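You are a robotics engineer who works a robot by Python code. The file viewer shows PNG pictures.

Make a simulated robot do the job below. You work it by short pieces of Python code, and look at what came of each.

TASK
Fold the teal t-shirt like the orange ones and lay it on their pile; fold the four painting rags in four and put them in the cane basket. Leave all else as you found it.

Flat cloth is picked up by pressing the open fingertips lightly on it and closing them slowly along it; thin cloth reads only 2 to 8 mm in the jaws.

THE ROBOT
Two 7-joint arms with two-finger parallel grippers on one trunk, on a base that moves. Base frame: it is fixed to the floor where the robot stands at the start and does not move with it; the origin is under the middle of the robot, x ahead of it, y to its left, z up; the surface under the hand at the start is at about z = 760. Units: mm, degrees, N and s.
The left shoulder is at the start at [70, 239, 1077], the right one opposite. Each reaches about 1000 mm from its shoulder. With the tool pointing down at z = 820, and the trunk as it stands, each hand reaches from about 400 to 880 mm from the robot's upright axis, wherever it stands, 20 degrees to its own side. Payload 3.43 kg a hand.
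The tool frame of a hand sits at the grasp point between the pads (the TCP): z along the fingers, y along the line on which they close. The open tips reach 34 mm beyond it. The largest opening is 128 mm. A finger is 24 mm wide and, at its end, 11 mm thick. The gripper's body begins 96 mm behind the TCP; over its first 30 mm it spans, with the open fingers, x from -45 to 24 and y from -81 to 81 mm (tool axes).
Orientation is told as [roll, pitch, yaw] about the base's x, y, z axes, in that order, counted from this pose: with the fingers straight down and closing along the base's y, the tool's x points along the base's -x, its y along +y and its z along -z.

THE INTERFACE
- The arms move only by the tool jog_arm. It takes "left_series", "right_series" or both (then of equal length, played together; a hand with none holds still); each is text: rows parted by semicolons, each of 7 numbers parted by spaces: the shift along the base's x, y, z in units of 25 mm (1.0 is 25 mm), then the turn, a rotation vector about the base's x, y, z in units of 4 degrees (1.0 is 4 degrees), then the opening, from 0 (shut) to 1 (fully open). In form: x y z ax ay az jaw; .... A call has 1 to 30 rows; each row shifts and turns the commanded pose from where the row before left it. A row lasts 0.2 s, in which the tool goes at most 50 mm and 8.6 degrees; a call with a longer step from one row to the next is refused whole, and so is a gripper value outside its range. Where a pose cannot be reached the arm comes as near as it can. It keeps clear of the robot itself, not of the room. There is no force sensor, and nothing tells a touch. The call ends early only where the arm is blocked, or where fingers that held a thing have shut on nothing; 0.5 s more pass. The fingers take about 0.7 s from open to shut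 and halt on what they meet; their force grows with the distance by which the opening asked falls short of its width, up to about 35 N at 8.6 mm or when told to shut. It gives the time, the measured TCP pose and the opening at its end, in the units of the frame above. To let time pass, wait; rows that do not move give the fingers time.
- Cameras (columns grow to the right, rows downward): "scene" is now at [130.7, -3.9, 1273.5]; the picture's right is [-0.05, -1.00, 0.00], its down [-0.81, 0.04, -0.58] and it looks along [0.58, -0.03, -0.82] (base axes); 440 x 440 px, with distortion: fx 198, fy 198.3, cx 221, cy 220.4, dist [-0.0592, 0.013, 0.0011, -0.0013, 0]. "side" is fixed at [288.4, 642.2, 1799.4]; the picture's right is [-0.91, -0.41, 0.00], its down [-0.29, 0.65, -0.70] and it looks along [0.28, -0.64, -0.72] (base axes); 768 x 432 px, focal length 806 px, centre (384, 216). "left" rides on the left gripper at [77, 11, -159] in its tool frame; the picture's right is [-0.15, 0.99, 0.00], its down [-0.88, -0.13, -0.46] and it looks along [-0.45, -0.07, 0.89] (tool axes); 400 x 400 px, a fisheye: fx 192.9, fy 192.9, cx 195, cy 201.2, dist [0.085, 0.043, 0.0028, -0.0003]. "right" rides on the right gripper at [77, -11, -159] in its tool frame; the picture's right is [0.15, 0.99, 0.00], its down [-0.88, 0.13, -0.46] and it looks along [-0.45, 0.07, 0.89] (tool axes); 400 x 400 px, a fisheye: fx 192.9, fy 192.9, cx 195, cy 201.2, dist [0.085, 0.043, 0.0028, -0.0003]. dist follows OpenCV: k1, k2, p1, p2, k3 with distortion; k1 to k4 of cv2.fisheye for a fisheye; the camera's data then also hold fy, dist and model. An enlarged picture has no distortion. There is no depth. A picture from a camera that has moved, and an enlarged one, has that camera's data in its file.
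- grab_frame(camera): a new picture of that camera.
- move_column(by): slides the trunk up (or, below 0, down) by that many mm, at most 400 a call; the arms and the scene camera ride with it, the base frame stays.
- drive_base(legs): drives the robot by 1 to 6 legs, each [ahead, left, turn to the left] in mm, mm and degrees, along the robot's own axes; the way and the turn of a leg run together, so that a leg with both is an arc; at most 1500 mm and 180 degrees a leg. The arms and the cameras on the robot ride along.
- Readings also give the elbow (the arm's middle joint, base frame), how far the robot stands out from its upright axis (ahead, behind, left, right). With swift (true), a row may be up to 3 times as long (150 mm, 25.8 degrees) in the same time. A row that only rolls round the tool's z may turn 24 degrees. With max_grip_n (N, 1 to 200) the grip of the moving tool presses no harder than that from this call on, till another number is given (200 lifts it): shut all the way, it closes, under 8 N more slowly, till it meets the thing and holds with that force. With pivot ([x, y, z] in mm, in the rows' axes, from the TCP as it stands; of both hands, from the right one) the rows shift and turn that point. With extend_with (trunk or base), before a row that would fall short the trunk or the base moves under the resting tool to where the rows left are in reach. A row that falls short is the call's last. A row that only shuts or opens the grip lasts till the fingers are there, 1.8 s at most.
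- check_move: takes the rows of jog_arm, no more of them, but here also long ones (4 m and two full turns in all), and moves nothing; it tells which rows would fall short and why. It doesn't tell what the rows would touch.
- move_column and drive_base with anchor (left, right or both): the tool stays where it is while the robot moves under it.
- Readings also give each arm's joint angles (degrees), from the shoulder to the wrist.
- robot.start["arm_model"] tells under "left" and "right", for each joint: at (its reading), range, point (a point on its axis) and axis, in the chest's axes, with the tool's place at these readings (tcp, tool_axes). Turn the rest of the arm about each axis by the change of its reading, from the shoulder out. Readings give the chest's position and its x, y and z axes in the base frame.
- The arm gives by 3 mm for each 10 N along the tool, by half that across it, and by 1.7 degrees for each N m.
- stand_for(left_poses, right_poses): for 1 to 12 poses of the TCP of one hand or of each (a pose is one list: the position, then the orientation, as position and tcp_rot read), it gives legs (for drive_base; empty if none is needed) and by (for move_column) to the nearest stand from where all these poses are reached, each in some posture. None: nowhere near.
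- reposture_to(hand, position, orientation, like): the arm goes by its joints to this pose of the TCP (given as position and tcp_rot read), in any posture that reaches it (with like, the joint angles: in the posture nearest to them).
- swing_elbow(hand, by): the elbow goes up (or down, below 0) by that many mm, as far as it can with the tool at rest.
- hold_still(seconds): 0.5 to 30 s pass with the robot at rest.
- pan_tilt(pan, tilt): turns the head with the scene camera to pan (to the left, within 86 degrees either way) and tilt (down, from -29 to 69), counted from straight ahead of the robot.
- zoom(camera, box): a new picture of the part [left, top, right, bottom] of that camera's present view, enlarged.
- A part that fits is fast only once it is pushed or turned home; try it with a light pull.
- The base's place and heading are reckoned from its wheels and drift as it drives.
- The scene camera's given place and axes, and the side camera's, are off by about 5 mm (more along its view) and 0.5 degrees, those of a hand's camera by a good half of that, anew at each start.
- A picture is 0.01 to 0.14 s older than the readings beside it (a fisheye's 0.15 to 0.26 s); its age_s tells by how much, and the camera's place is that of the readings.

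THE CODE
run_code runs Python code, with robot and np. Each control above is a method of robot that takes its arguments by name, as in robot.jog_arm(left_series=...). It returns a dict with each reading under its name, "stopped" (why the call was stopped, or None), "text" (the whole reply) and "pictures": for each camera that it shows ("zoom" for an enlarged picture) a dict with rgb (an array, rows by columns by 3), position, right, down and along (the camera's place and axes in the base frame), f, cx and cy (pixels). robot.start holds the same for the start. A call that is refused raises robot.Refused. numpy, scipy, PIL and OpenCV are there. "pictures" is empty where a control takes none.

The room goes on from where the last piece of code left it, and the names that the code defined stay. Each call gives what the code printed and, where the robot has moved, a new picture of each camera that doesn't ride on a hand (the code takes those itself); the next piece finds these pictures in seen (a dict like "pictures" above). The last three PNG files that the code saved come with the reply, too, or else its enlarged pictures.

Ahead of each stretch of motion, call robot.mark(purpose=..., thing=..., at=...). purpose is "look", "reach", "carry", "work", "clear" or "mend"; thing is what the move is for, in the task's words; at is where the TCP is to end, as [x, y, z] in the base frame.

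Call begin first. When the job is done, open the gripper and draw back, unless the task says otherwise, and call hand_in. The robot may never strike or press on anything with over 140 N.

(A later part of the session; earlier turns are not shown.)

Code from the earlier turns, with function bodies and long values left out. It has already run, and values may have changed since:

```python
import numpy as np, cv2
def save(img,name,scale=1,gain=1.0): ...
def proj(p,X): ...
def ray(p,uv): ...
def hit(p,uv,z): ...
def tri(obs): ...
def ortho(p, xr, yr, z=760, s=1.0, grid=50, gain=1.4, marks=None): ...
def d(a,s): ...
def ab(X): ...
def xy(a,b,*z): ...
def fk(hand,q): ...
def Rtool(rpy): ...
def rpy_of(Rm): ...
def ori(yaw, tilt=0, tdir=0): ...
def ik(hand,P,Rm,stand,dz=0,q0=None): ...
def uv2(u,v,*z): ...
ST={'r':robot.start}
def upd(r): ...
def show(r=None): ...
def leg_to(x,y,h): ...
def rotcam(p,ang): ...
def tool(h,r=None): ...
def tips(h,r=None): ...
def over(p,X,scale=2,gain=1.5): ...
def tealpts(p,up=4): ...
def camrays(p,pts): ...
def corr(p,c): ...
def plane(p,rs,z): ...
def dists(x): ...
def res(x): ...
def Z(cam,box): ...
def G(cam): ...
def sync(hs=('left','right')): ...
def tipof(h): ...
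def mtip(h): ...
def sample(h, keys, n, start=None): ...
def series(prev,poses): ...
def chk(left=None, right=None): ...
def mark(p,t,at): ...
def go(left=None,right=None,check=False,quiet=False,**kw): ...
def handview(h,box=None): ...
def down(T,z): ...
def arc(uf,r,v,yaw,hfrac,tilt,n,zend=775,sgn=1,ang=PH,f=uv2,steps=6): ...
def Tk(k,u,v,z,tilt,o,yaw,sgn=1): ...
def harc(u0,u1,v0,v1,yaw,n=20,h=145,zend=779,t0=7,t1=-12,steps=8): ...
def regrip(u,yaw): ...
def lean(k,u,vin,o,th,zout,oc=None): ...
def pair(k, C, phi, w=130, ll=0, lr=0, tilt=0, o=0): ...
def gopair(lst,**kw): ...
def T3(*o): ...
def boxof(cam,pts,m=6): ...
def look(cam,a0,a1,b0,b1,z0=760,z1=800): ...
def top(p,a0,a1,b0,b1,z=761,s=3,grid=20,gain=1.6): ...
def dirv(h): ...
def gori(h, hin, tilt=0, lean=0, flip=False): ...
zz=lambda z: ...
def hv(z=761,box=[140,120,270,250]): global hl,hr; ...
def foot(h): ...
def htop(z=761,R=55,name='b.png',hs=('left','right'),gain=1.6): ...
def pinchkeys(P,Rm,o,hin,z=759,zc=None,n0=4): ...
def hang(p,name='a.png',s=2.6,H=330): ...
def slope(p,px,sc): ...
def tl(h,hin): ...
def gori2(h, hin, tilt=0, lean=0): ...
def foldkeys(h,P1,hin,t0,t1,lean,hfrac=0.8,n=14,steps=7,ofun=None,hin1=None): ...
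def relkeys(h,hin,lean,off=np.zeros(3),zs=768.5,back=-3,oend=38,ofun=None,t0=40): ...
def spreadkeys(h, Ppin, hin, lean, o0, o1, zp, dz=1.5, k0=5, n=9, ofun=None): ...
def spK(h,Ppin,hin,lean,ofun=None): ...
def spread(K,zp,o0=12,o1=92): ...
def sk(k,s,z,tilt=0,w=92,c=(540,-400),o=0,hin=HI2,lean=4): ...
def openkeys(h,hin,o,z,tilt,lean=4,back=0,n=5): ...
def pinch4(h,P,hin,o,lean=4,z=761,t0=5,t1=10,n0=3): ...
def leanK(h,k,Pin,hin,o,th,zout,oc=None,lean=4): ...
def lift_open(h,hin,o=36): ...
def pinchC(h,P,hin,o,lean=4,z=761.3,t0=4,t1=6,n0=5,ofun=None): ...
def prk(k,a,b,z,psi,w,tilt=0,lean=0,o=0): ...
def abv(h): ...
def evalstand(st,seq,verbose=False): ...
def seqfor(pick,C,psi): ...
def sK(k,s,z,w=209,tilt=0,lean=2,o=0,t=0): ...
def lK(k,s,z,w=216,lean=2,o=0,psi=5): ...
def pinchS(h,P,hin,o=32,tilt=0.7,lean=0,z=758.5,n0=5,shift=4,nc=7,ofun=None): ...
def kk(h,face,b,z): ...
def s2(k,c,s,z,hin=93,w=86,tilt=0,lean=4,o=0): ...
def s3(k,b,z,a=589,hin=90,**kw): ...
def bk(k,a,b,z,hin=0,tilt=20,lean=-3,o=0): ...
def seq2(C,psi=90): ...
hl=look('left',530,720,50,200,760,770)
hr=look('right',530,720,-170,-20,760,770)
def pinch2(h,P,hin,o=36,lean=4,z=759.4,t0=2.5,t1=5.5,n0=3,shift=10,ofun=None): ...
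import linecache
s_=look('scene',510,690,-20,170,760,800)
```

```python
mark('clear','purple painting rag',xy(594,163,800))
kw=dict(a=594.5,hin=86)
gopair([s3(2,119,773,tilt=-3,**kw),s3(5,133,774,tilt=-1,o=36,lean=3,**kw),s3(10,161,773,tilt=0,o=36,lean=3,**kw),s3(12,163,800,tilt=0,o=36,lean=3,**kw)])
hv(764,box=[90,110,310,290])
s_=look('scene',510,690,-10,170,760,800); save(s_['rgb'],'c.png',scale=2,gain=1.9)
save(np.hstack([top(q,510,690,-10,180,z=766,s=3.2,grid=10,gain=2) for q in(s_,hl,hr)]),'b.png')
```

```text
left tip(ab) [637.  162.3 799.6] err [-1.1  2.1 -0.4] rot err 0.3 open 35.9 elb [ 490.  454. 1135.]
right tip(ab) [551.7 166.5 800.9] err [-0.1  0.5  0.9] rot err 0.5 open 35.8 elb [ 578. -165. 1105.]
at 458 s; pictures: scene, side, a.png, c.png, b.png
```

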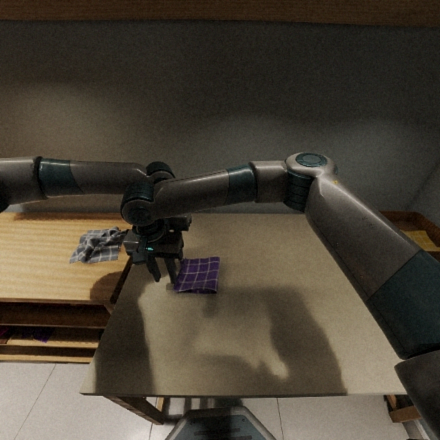

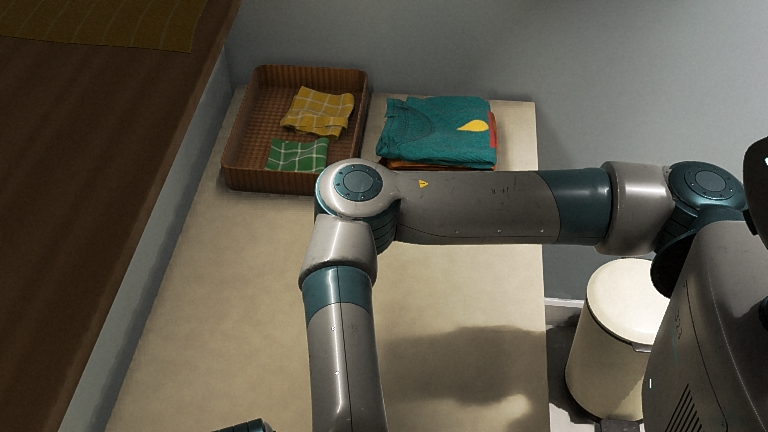

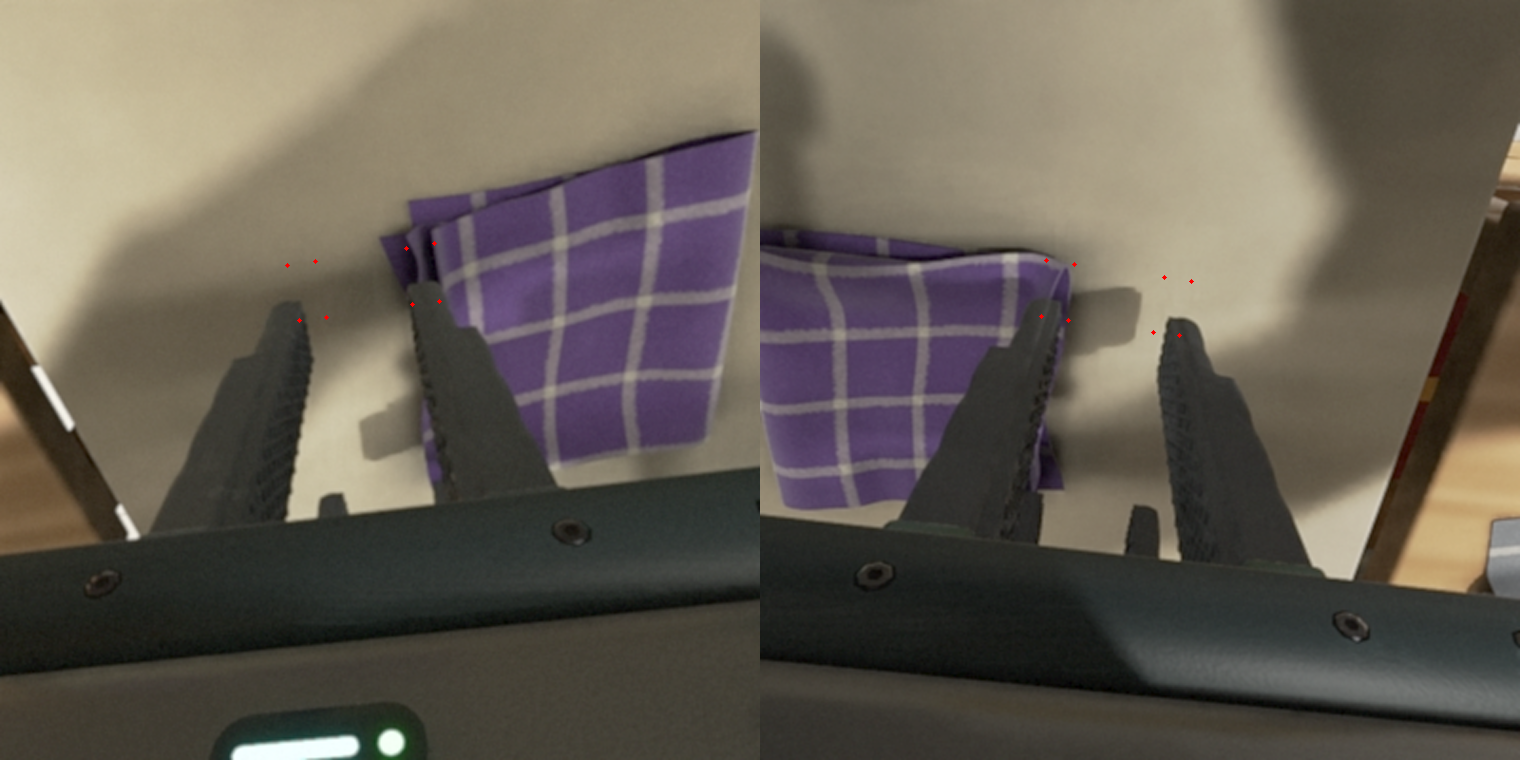

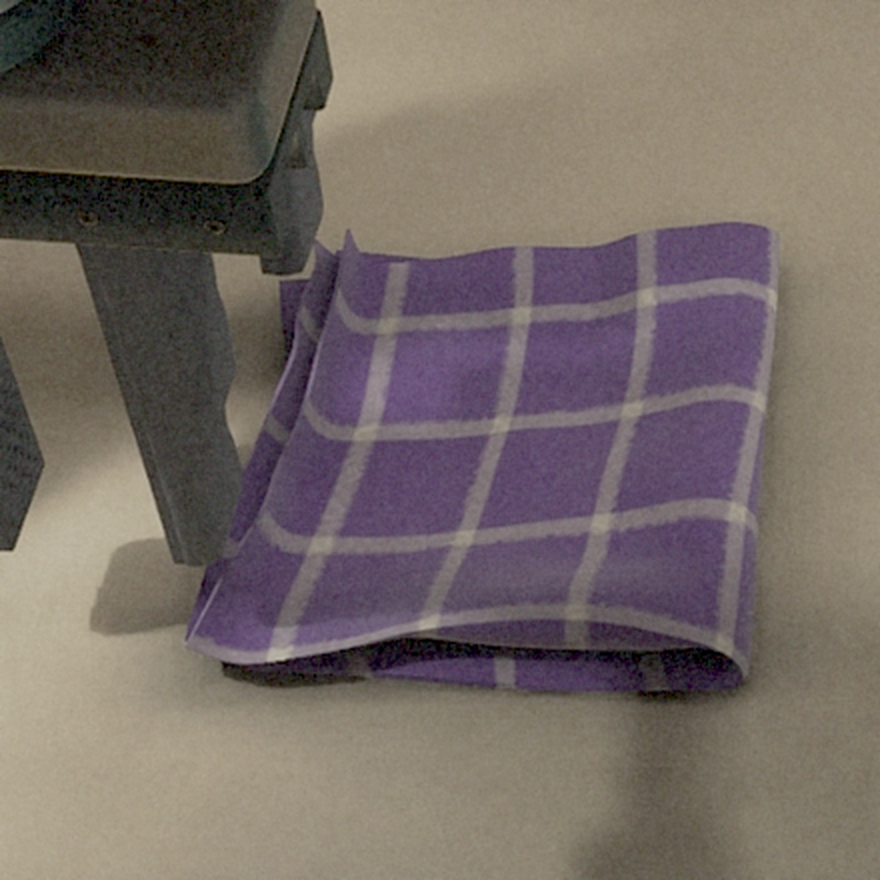

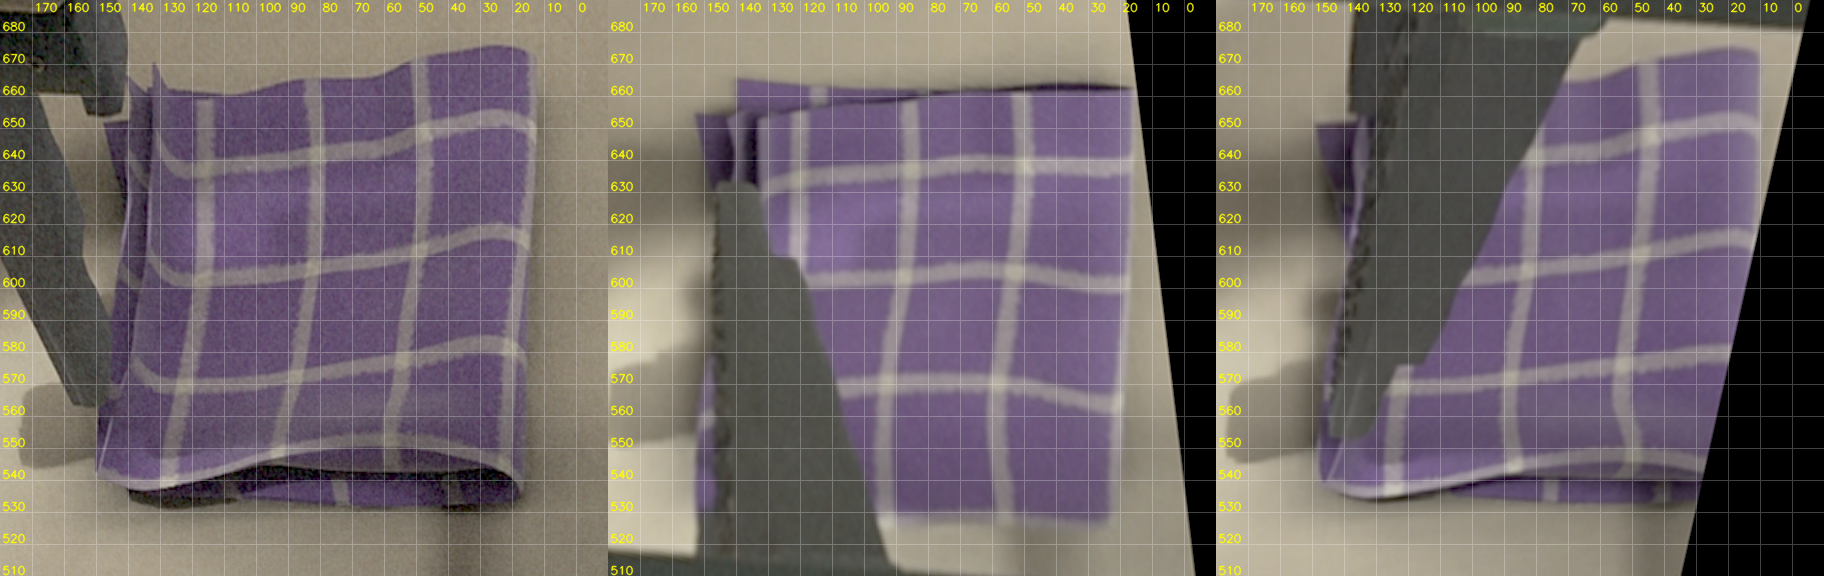

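```python
mark('reach','purple painting rag',xy(600,36,797))
go(left=[(3,xy(662,190,830),None,32),(11,xy(700,380,890),gori('left',90,0,2),32)],
   right=[(4,xy(556,130,816),None,48),(11,xy(597,35,799),gori('right',87,4,0),48)])
hv(764,box=[110,110,290,280]); htop(765,R=60,hs=('right',),gain=2)
s_=look('scene',510,690,-10,170,760,800); save(s_['rgb'],'c.png',scale=2,gain=1.9)
```

```text
left tip(ab) [699.7 382.4 889.8] err [-1.1  2.2 -0.2] rot err 0.2 open 32.9 elb [ 410.  548. 1162.]
right tip(ab) [597.1  35.  799.8] err [0.1 0.1 0.8] rot err 0.3 open 47.8 elb [ 577. -322. 1093.]
at 460 s; pictures: scene, side, a.png, b.png, c.png
```

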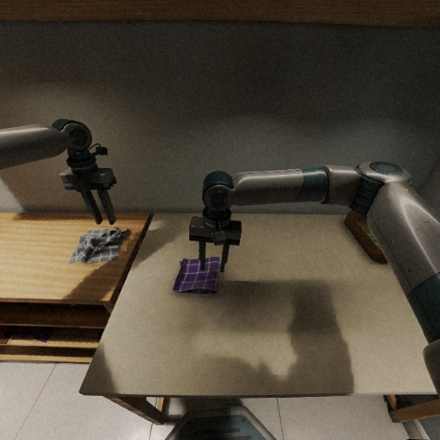

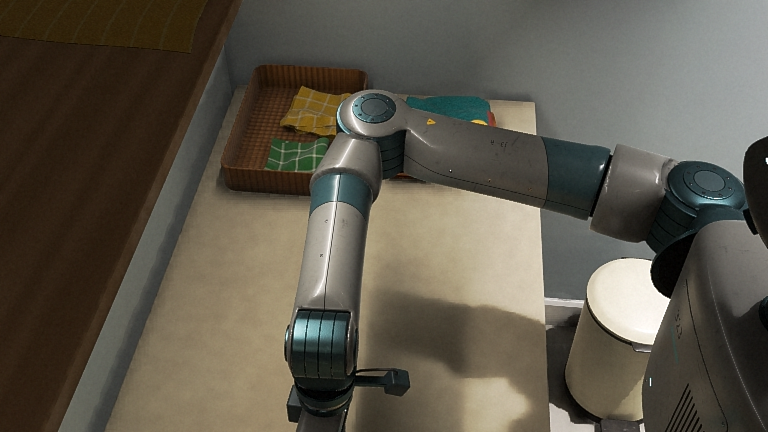

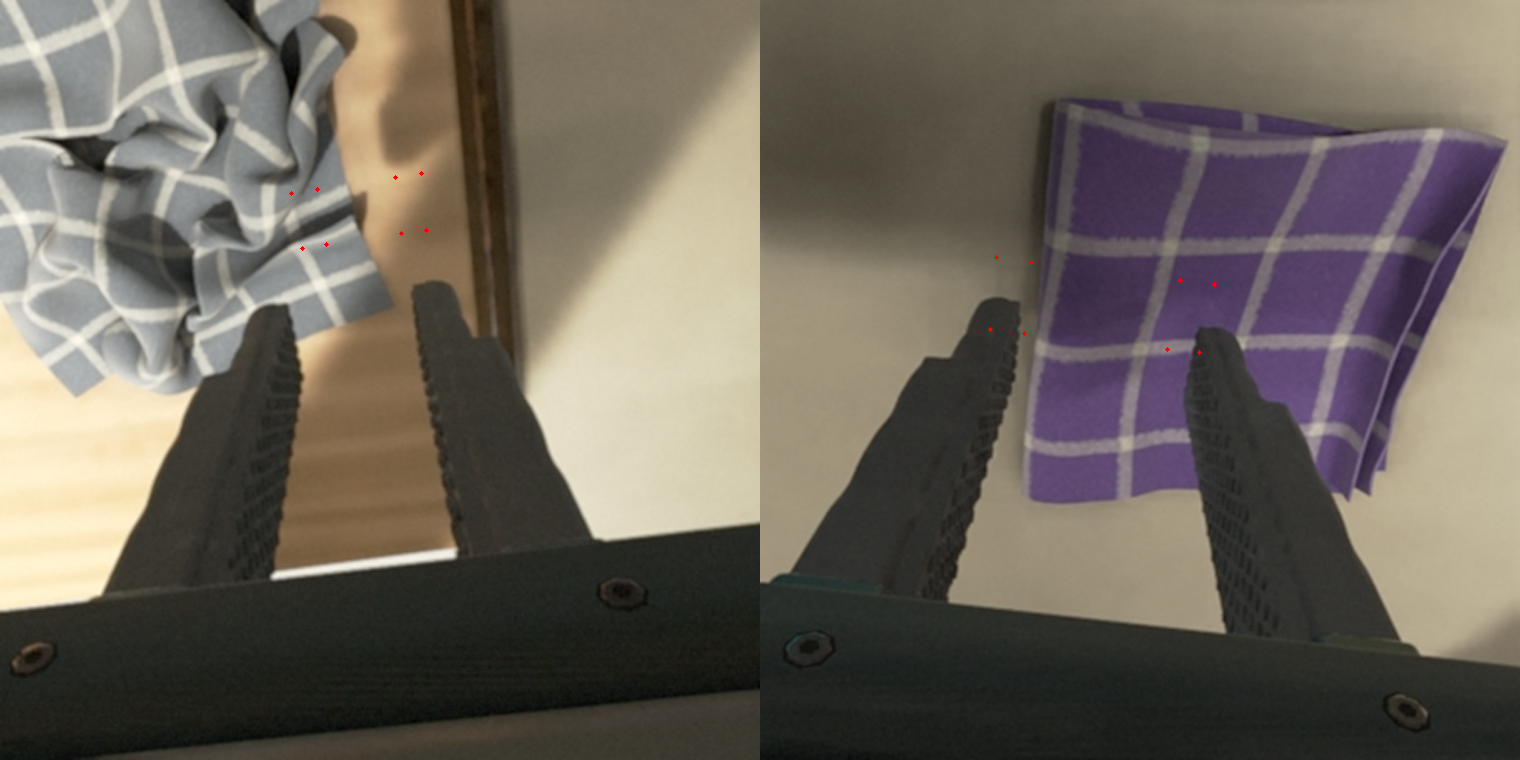

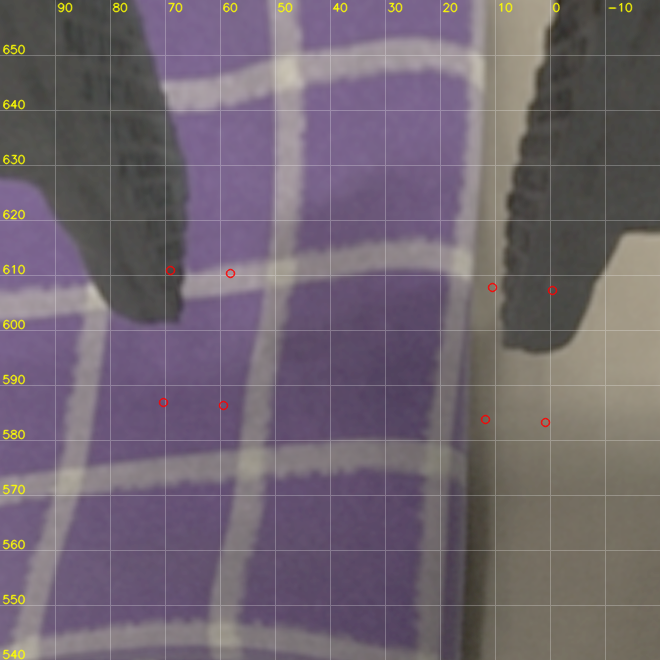

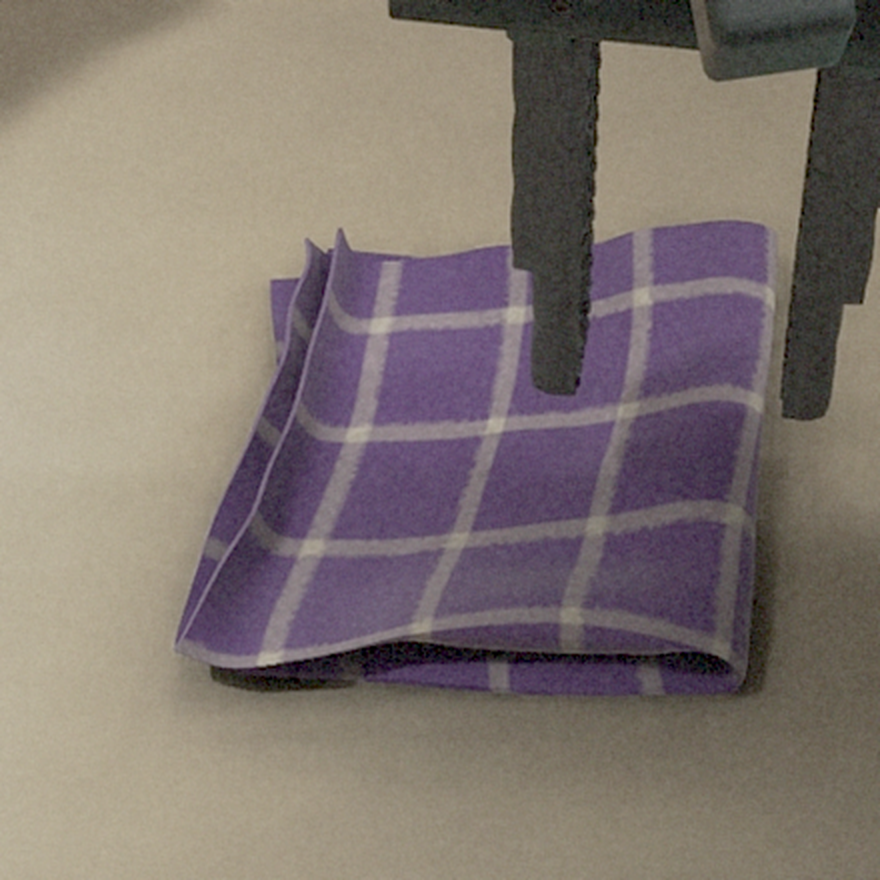

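```python
gL2=look('left',620,850,360,590,740,790); gS2=look('scene',620,850,360,590,740,790)
mark('reach','purple painting rag',xy(598,52,761))
r=go(right=pinchC('right',xy(598,33),88,48,lean=0,n0=4,z=761.0,ofun=gori))
if r['right_opening']>1.5:
    mark('carry','purple painting rag',xy(600,95,895))
    go(right=[(3,xy(599,58,800),None,0),(8,xy(602,95,895),gori('right',80,10,0),0)])
hv(764,box=[110,100,290,280])
s_=look('scene',520,680,20,150,760,900); save(s_['rgb'],'c.png',scale=2,gain=1.9)
save(np.hstack([gL2['rgb'][:400],gS2['rgb'][:400]]),'b.png',scale=2,gain=1.2)
```

```text
right tip(ab) [598.   50.9 764.7] err [-0.3 -1.3  3.2] rot err 0.7 open 3.4 elb [ 579. -313. 1065.]
right tip(ab) [602.3  95.3 896.1] err [0.2 0.4 1.1] rot err 0.1 open 3.4 elb [ 577. -290. 1143.]
at 467 s; pictures: scene, side, a.png, c.png, b.png
```

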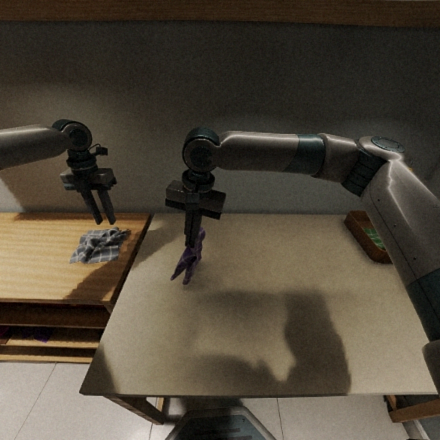

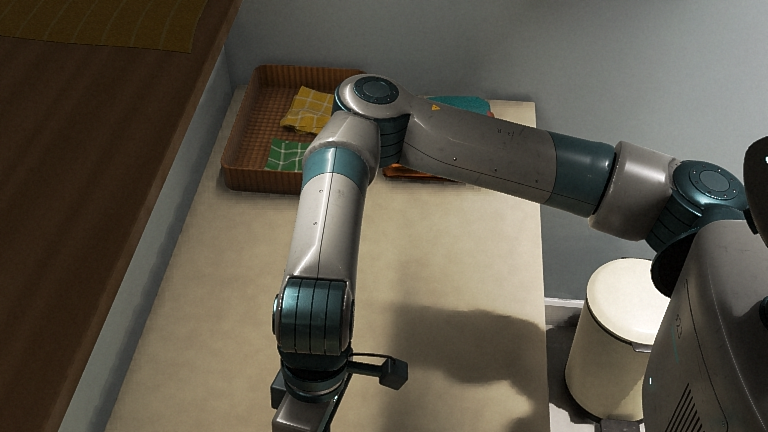

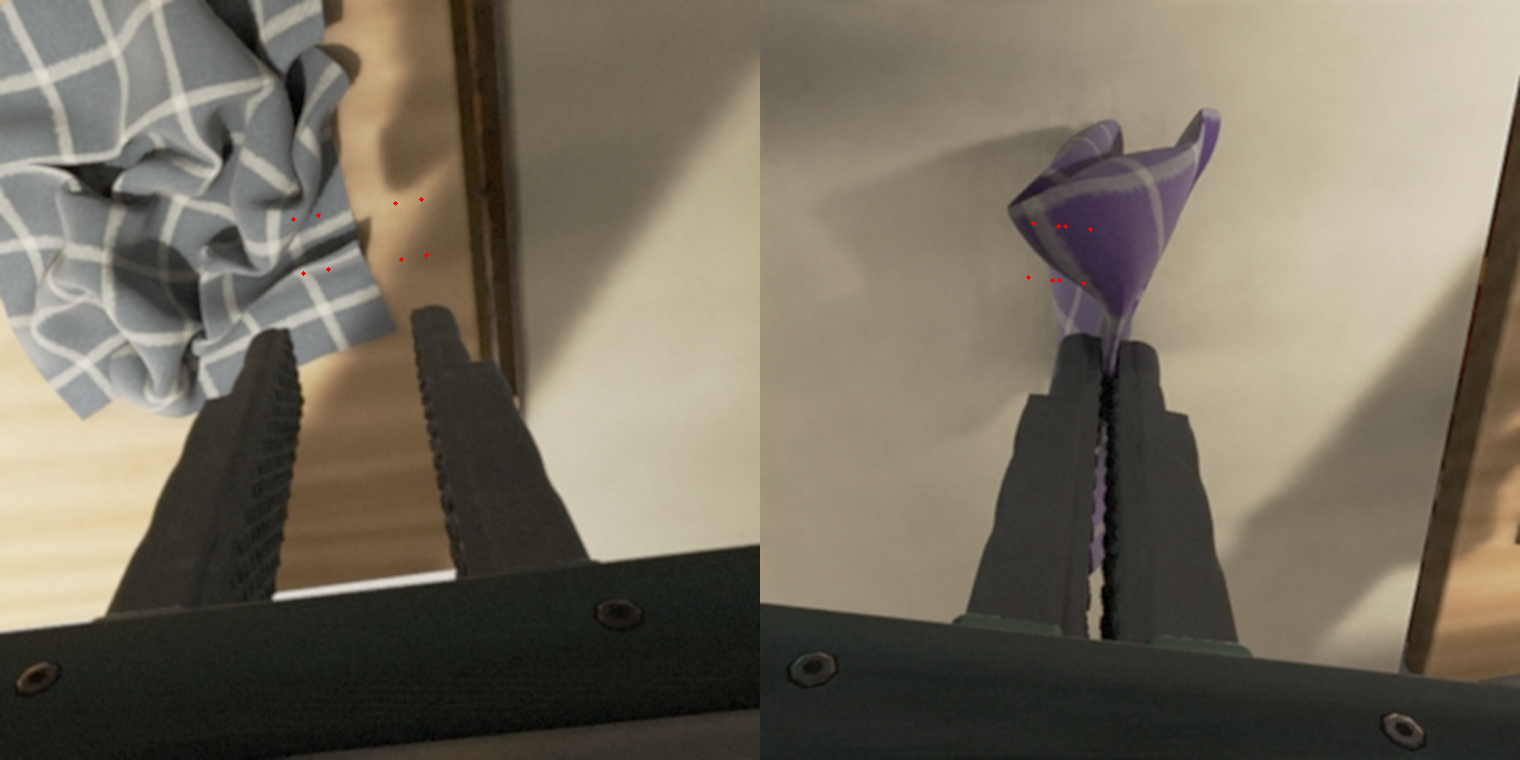

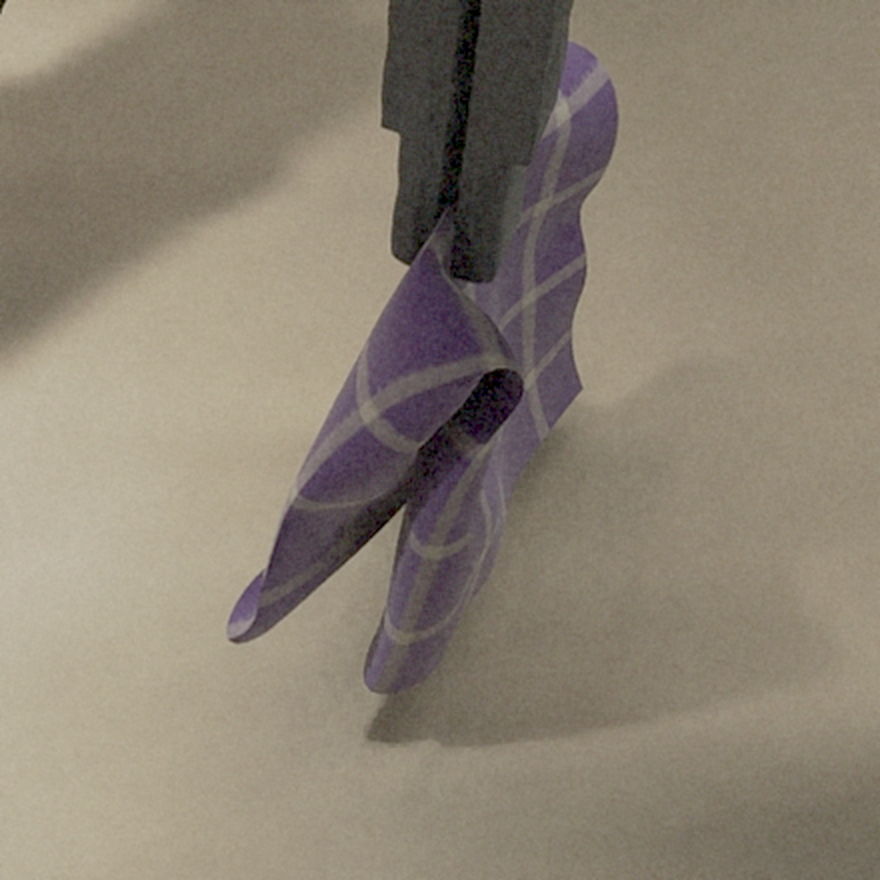

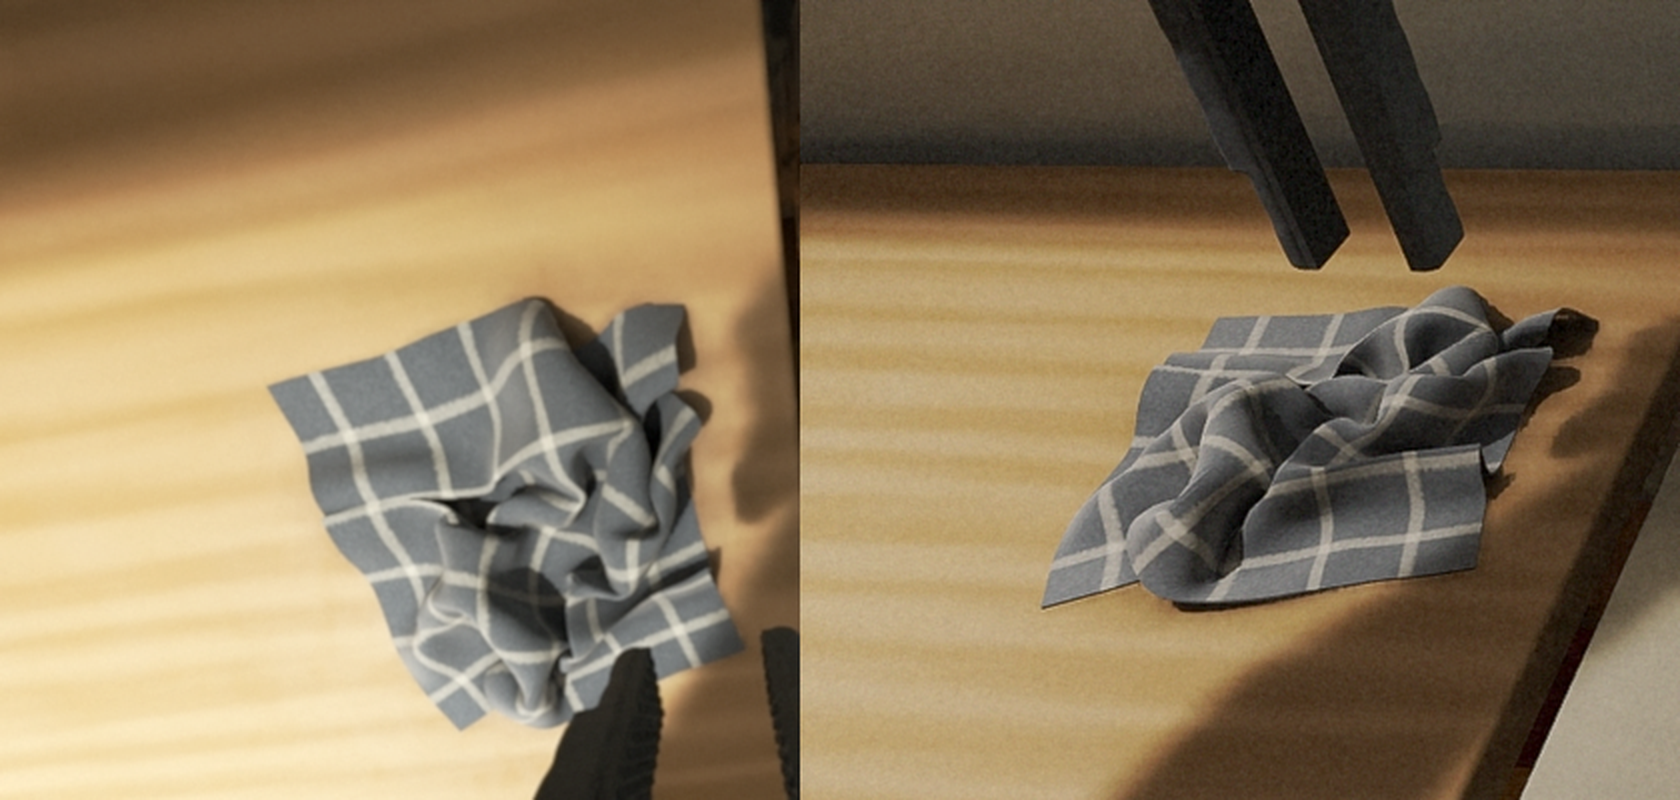

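```python
def bk1(k,a,b,z,hin=0,tilt=20,lean=0,o=0): return (k,xy(a,b,z),gori('right',hin,tilt,lean),o)
ks=[bk1(5,630,-60,950,62,12),bk1(12,720,-340,965,32,16),bk1(18,822,-580,960,4,22),bk1(21,842,-603,918,0,22)]
S=go(right=ks,check=True)
print(robot.start['arm_model']['right'])
q=np.array(ST['r']['right_joint angles'],float)
for k in ks+[bk1(0,778,-603,858,0,26),bk1(0,722,-603,788,0,24)]:
    q,e,pts=ik('right',k[1]-34*k[2][:,2],k[2],ST['r']['robot x, y, heading'],0,q); print(round(e,1),q.round(),ab(pts[3]).round(),ab(pts[5]).round())
sd=look('side',640,880,-840,-520,760,830); save(sd['rgb'],'b.png',1.3,1.6)
```

```text
rows 23
every row is in reach
{'at': [100.35, 43.66, -89.12, 88.6, 97.12, -98.13, 45.49], 'range': [[-66.0, 170.0], [-23.0, 147.0], [-147.0, 147.0], [2.0, 144.0], [-164.0, 164.0], [-115.0, 115.0], [-172.0, 172.0]], 'point': [[64.9, -163.1, 0.7], [64.9, -239.2, 0.7], [156.3, -327.9, 17.9], [391.6, -511.4, 62.5], [488.9, -458.4, 82.4], [647.5, -296.7, 115.7], [647.9, -296.8, 60.7]], 'axis': [[0.0, -1.0, 0.0002], [0.1843, -0.0002, -0.9829], [0.711, -0.6904, 0.1335], [-0.1947, -0.0109, 0.9808], [0.6928, 0.7063, 0.1454], [0.7131, -0.701, 0.0074], [0.008, -0.0024, -1.0]], 'slides': [False, False, False, False, False, False, False], 'tcp': [649.4, -297.3, -120.3], 'tool_axes': [[-1.0, 0.0, -0.008], [0.0, 1.0, -0.0024], [0.008, -0.0024, -1.0]]}
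0.0 [104.  35. -85. 113. 101. -86. 111.] [ 535. -437. 1162.] [ 604. -109. 1214.]
0.0 [104.  62. -86. 102.  97. -90. 103.] [ 409. -589. 1131.] [ 657. -379. 1225.]
0.0 [103.  65. -88.  68.  89. -83.  94.] [ 395. -600. 1121.] [ 721. -587. 1210.]
0.0 [ 99.  63. -89.  63.  88. -78.  94.] [ 408. -593. 1108.] [ 741. -603. 1168.]
0.0 [ 94.  76. -91.  84.  85. -68. 103.] [ 324. -640. 1080.] [ 660. -603. 1101.]
0.0 [ 89.  83. -95.  93.  83. -61. 107.] [ 280. -656. 1067.] [ 612. -603. 1035.]
at 467 s; pictures: scene, side, b.png
```

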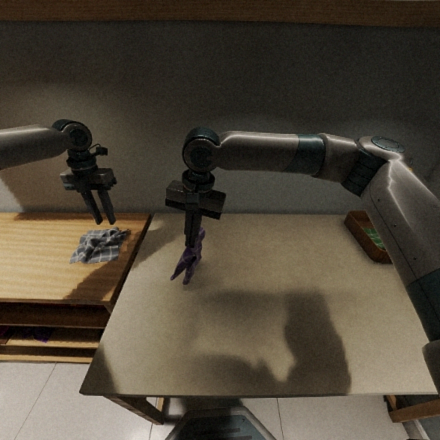

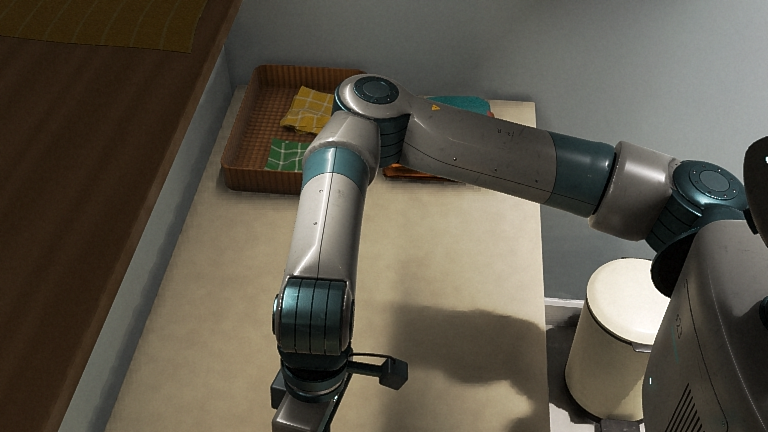

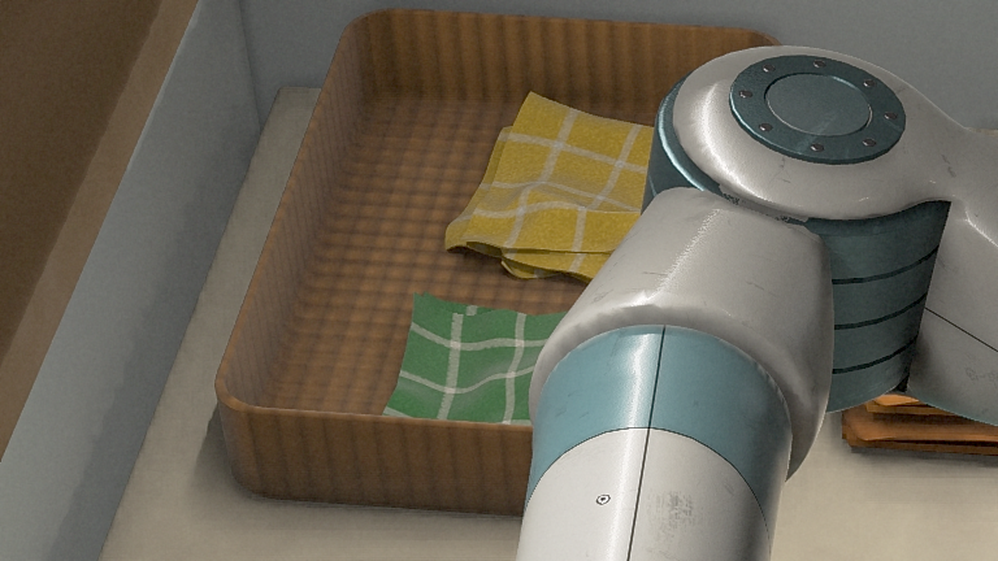

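```python
mark('carry','purple painting rag',xy(730,-603,790))
ks=[bk1(6,630,-60,955,62,12),bk1(13,720,-340,975,32,16),bk1(19,822,-580,968,4,22),bk1(22,842,-603,922,0,22)]
go(right=ks)
sd=look('side',640,880,-760,-500,760,930); save(sd['rgb'],'b.png',1.3,1.5)
hr=Z('right',[60,40,340,300]); save(hr['rgb'],'a.png',2,1.4)
s_=look('scene',640,880,-760,-500,760,930); save(s_['rgb'],'c.png',2,1.9)
```

```text
rows 24
right tip(ab) [ 842.8 -602.4  922.4] err [0.6 0.8 0.4] rot err 0.4 open 3.4 elb [ 407. -583. 1110.]
at 473 s; pictures: scene, side, b.png, a.png, c.png
```

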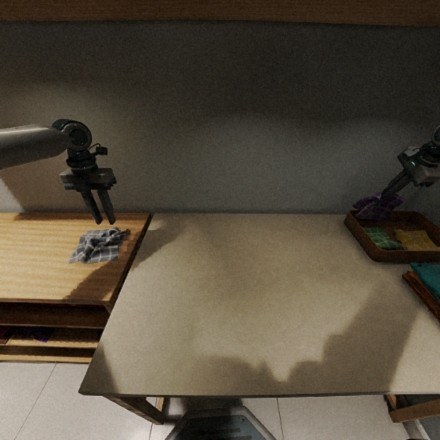

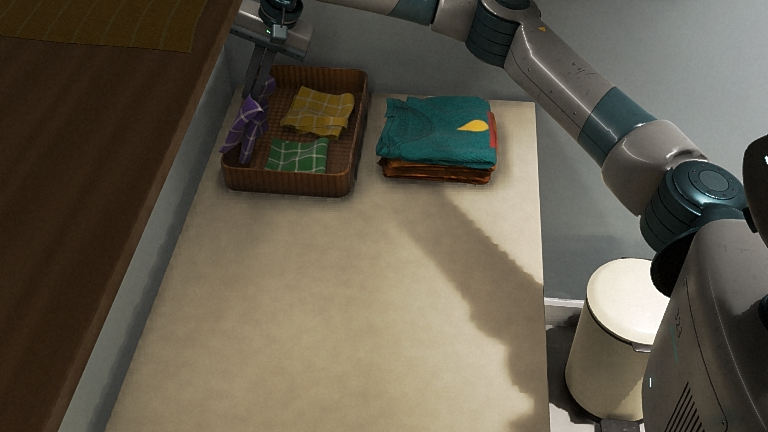

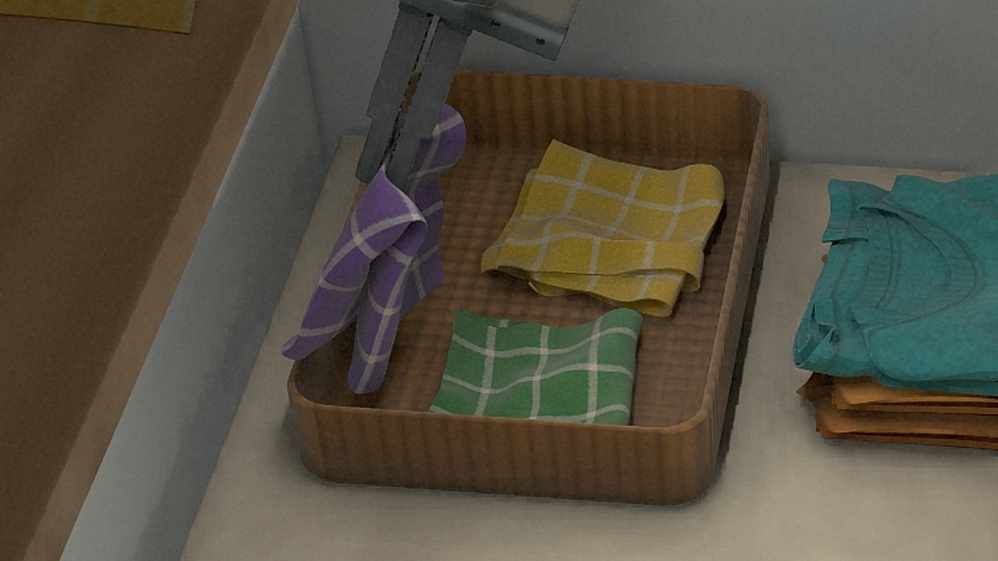

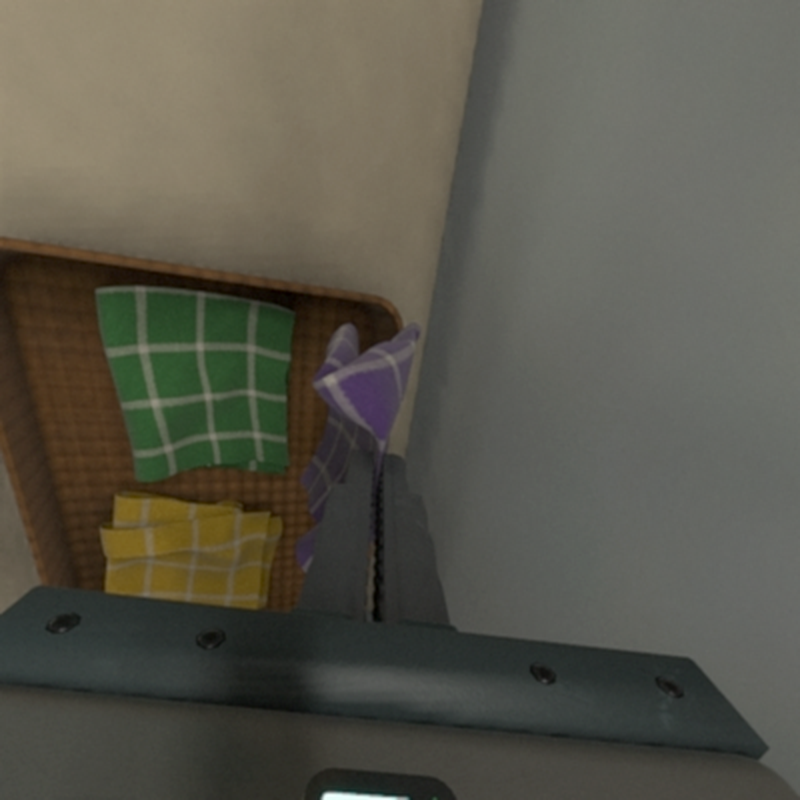

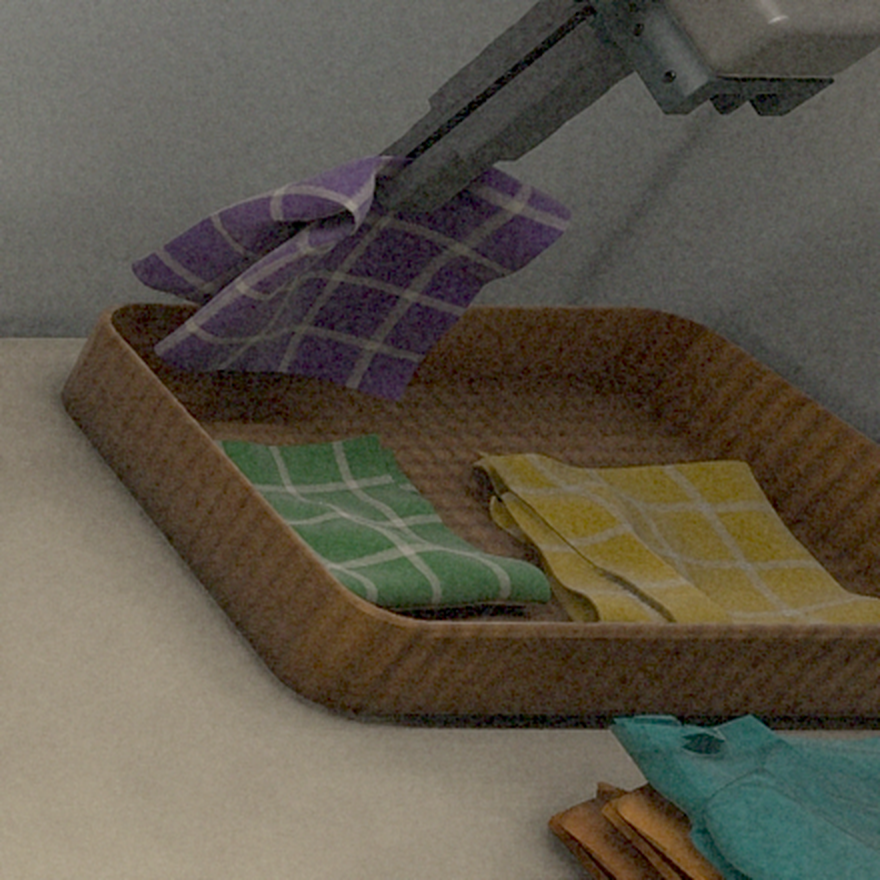

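```python
print(T3((sd,(285,352),1.3),(hr,(417,327),2),(s_,(133,268),2)))
print(T3((sd,(362,392),1.3),(hr,(348,325),2),(s_,(157,352),2)))
print(T3((sd,(443,280),1.3),(s_,(400,398),2)))
print(T3((sd,(425,220),1.3),(hr,(315,383),2),(s_,(358,228),2)))
print(T3((sd,(455,108),1.3),(s_,(570,215),2)))
save(top(hr,640,900,-840,-500,z=772,s=3,gain=1.8),'a.png')
```

```text
(array([ 882.4, -534.8,  854. ]), array([7.6, 4.8, 8.1]))
(array([ 847.1, -541.1,  824.1]), array([9.2, 6.1, 7.4]))
(array([ 812.4, -637.4,  826.3]), array([3.5, 3.5]))
(array([ 801.5, -558.7,  931.6]), array([7.6, 4.5, 6. ]))
(array([ 794.4, -638.1,  945.4]), array([5., 5.]))
at 473 s; pictures: a.png
```

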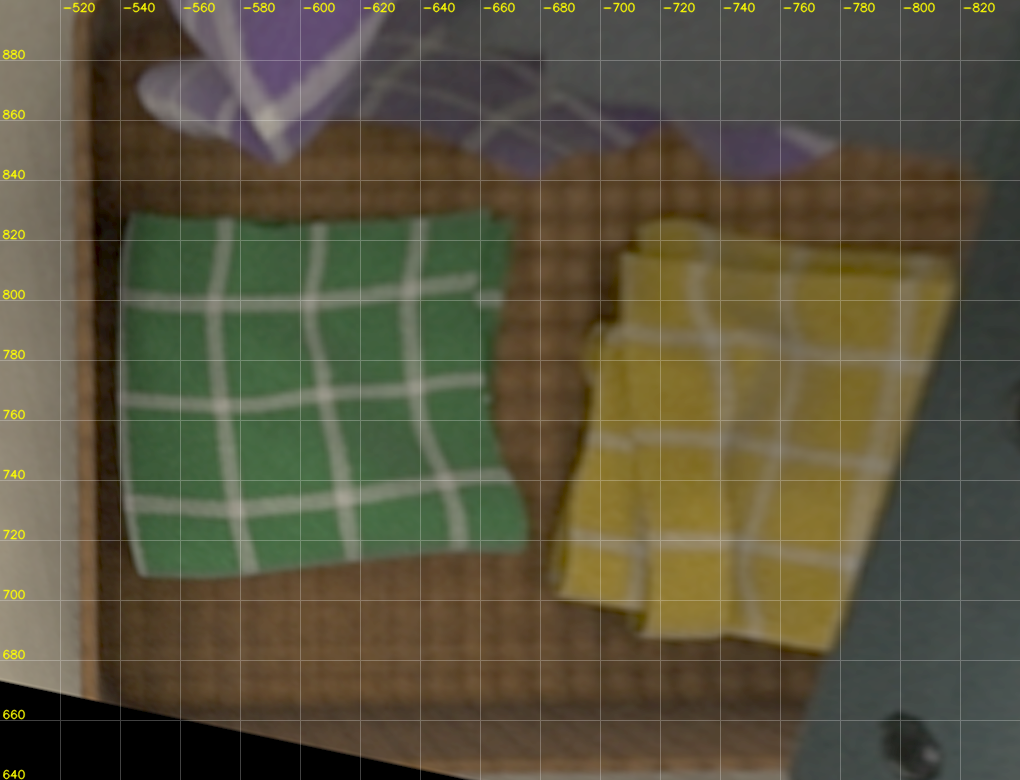

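```python
go(right=[bk1(3,826,-609,903,0,23),bk1(5,820,-610,880,0,24),bk1(8,781,-610,855,0,26),bk1(11,746,-610,820,0,26),bk1(15,722,-609,788,0,24)])
sd=look('side',640,880,-760,-520,760,830); save(sd['rgb'],'b.png',1.3,1.6)
hr=Z('right',[100,60,340,300]); save(hr['rgb'],'a.png',2,1.6)
s_=look('scene',640,880,-720,-520,760,830); save(s_['rgb'],'c.png',2,1.9)
```

```text
right tip(ab) [ 722.3 -607.8  789. ] err [-0.1  1.2  1. ] rot err 0.5 open 3.4 elb [ 275. -649. 1064.]
at 477 s; pictures: scene, side, b.png, a.png, c.png
```

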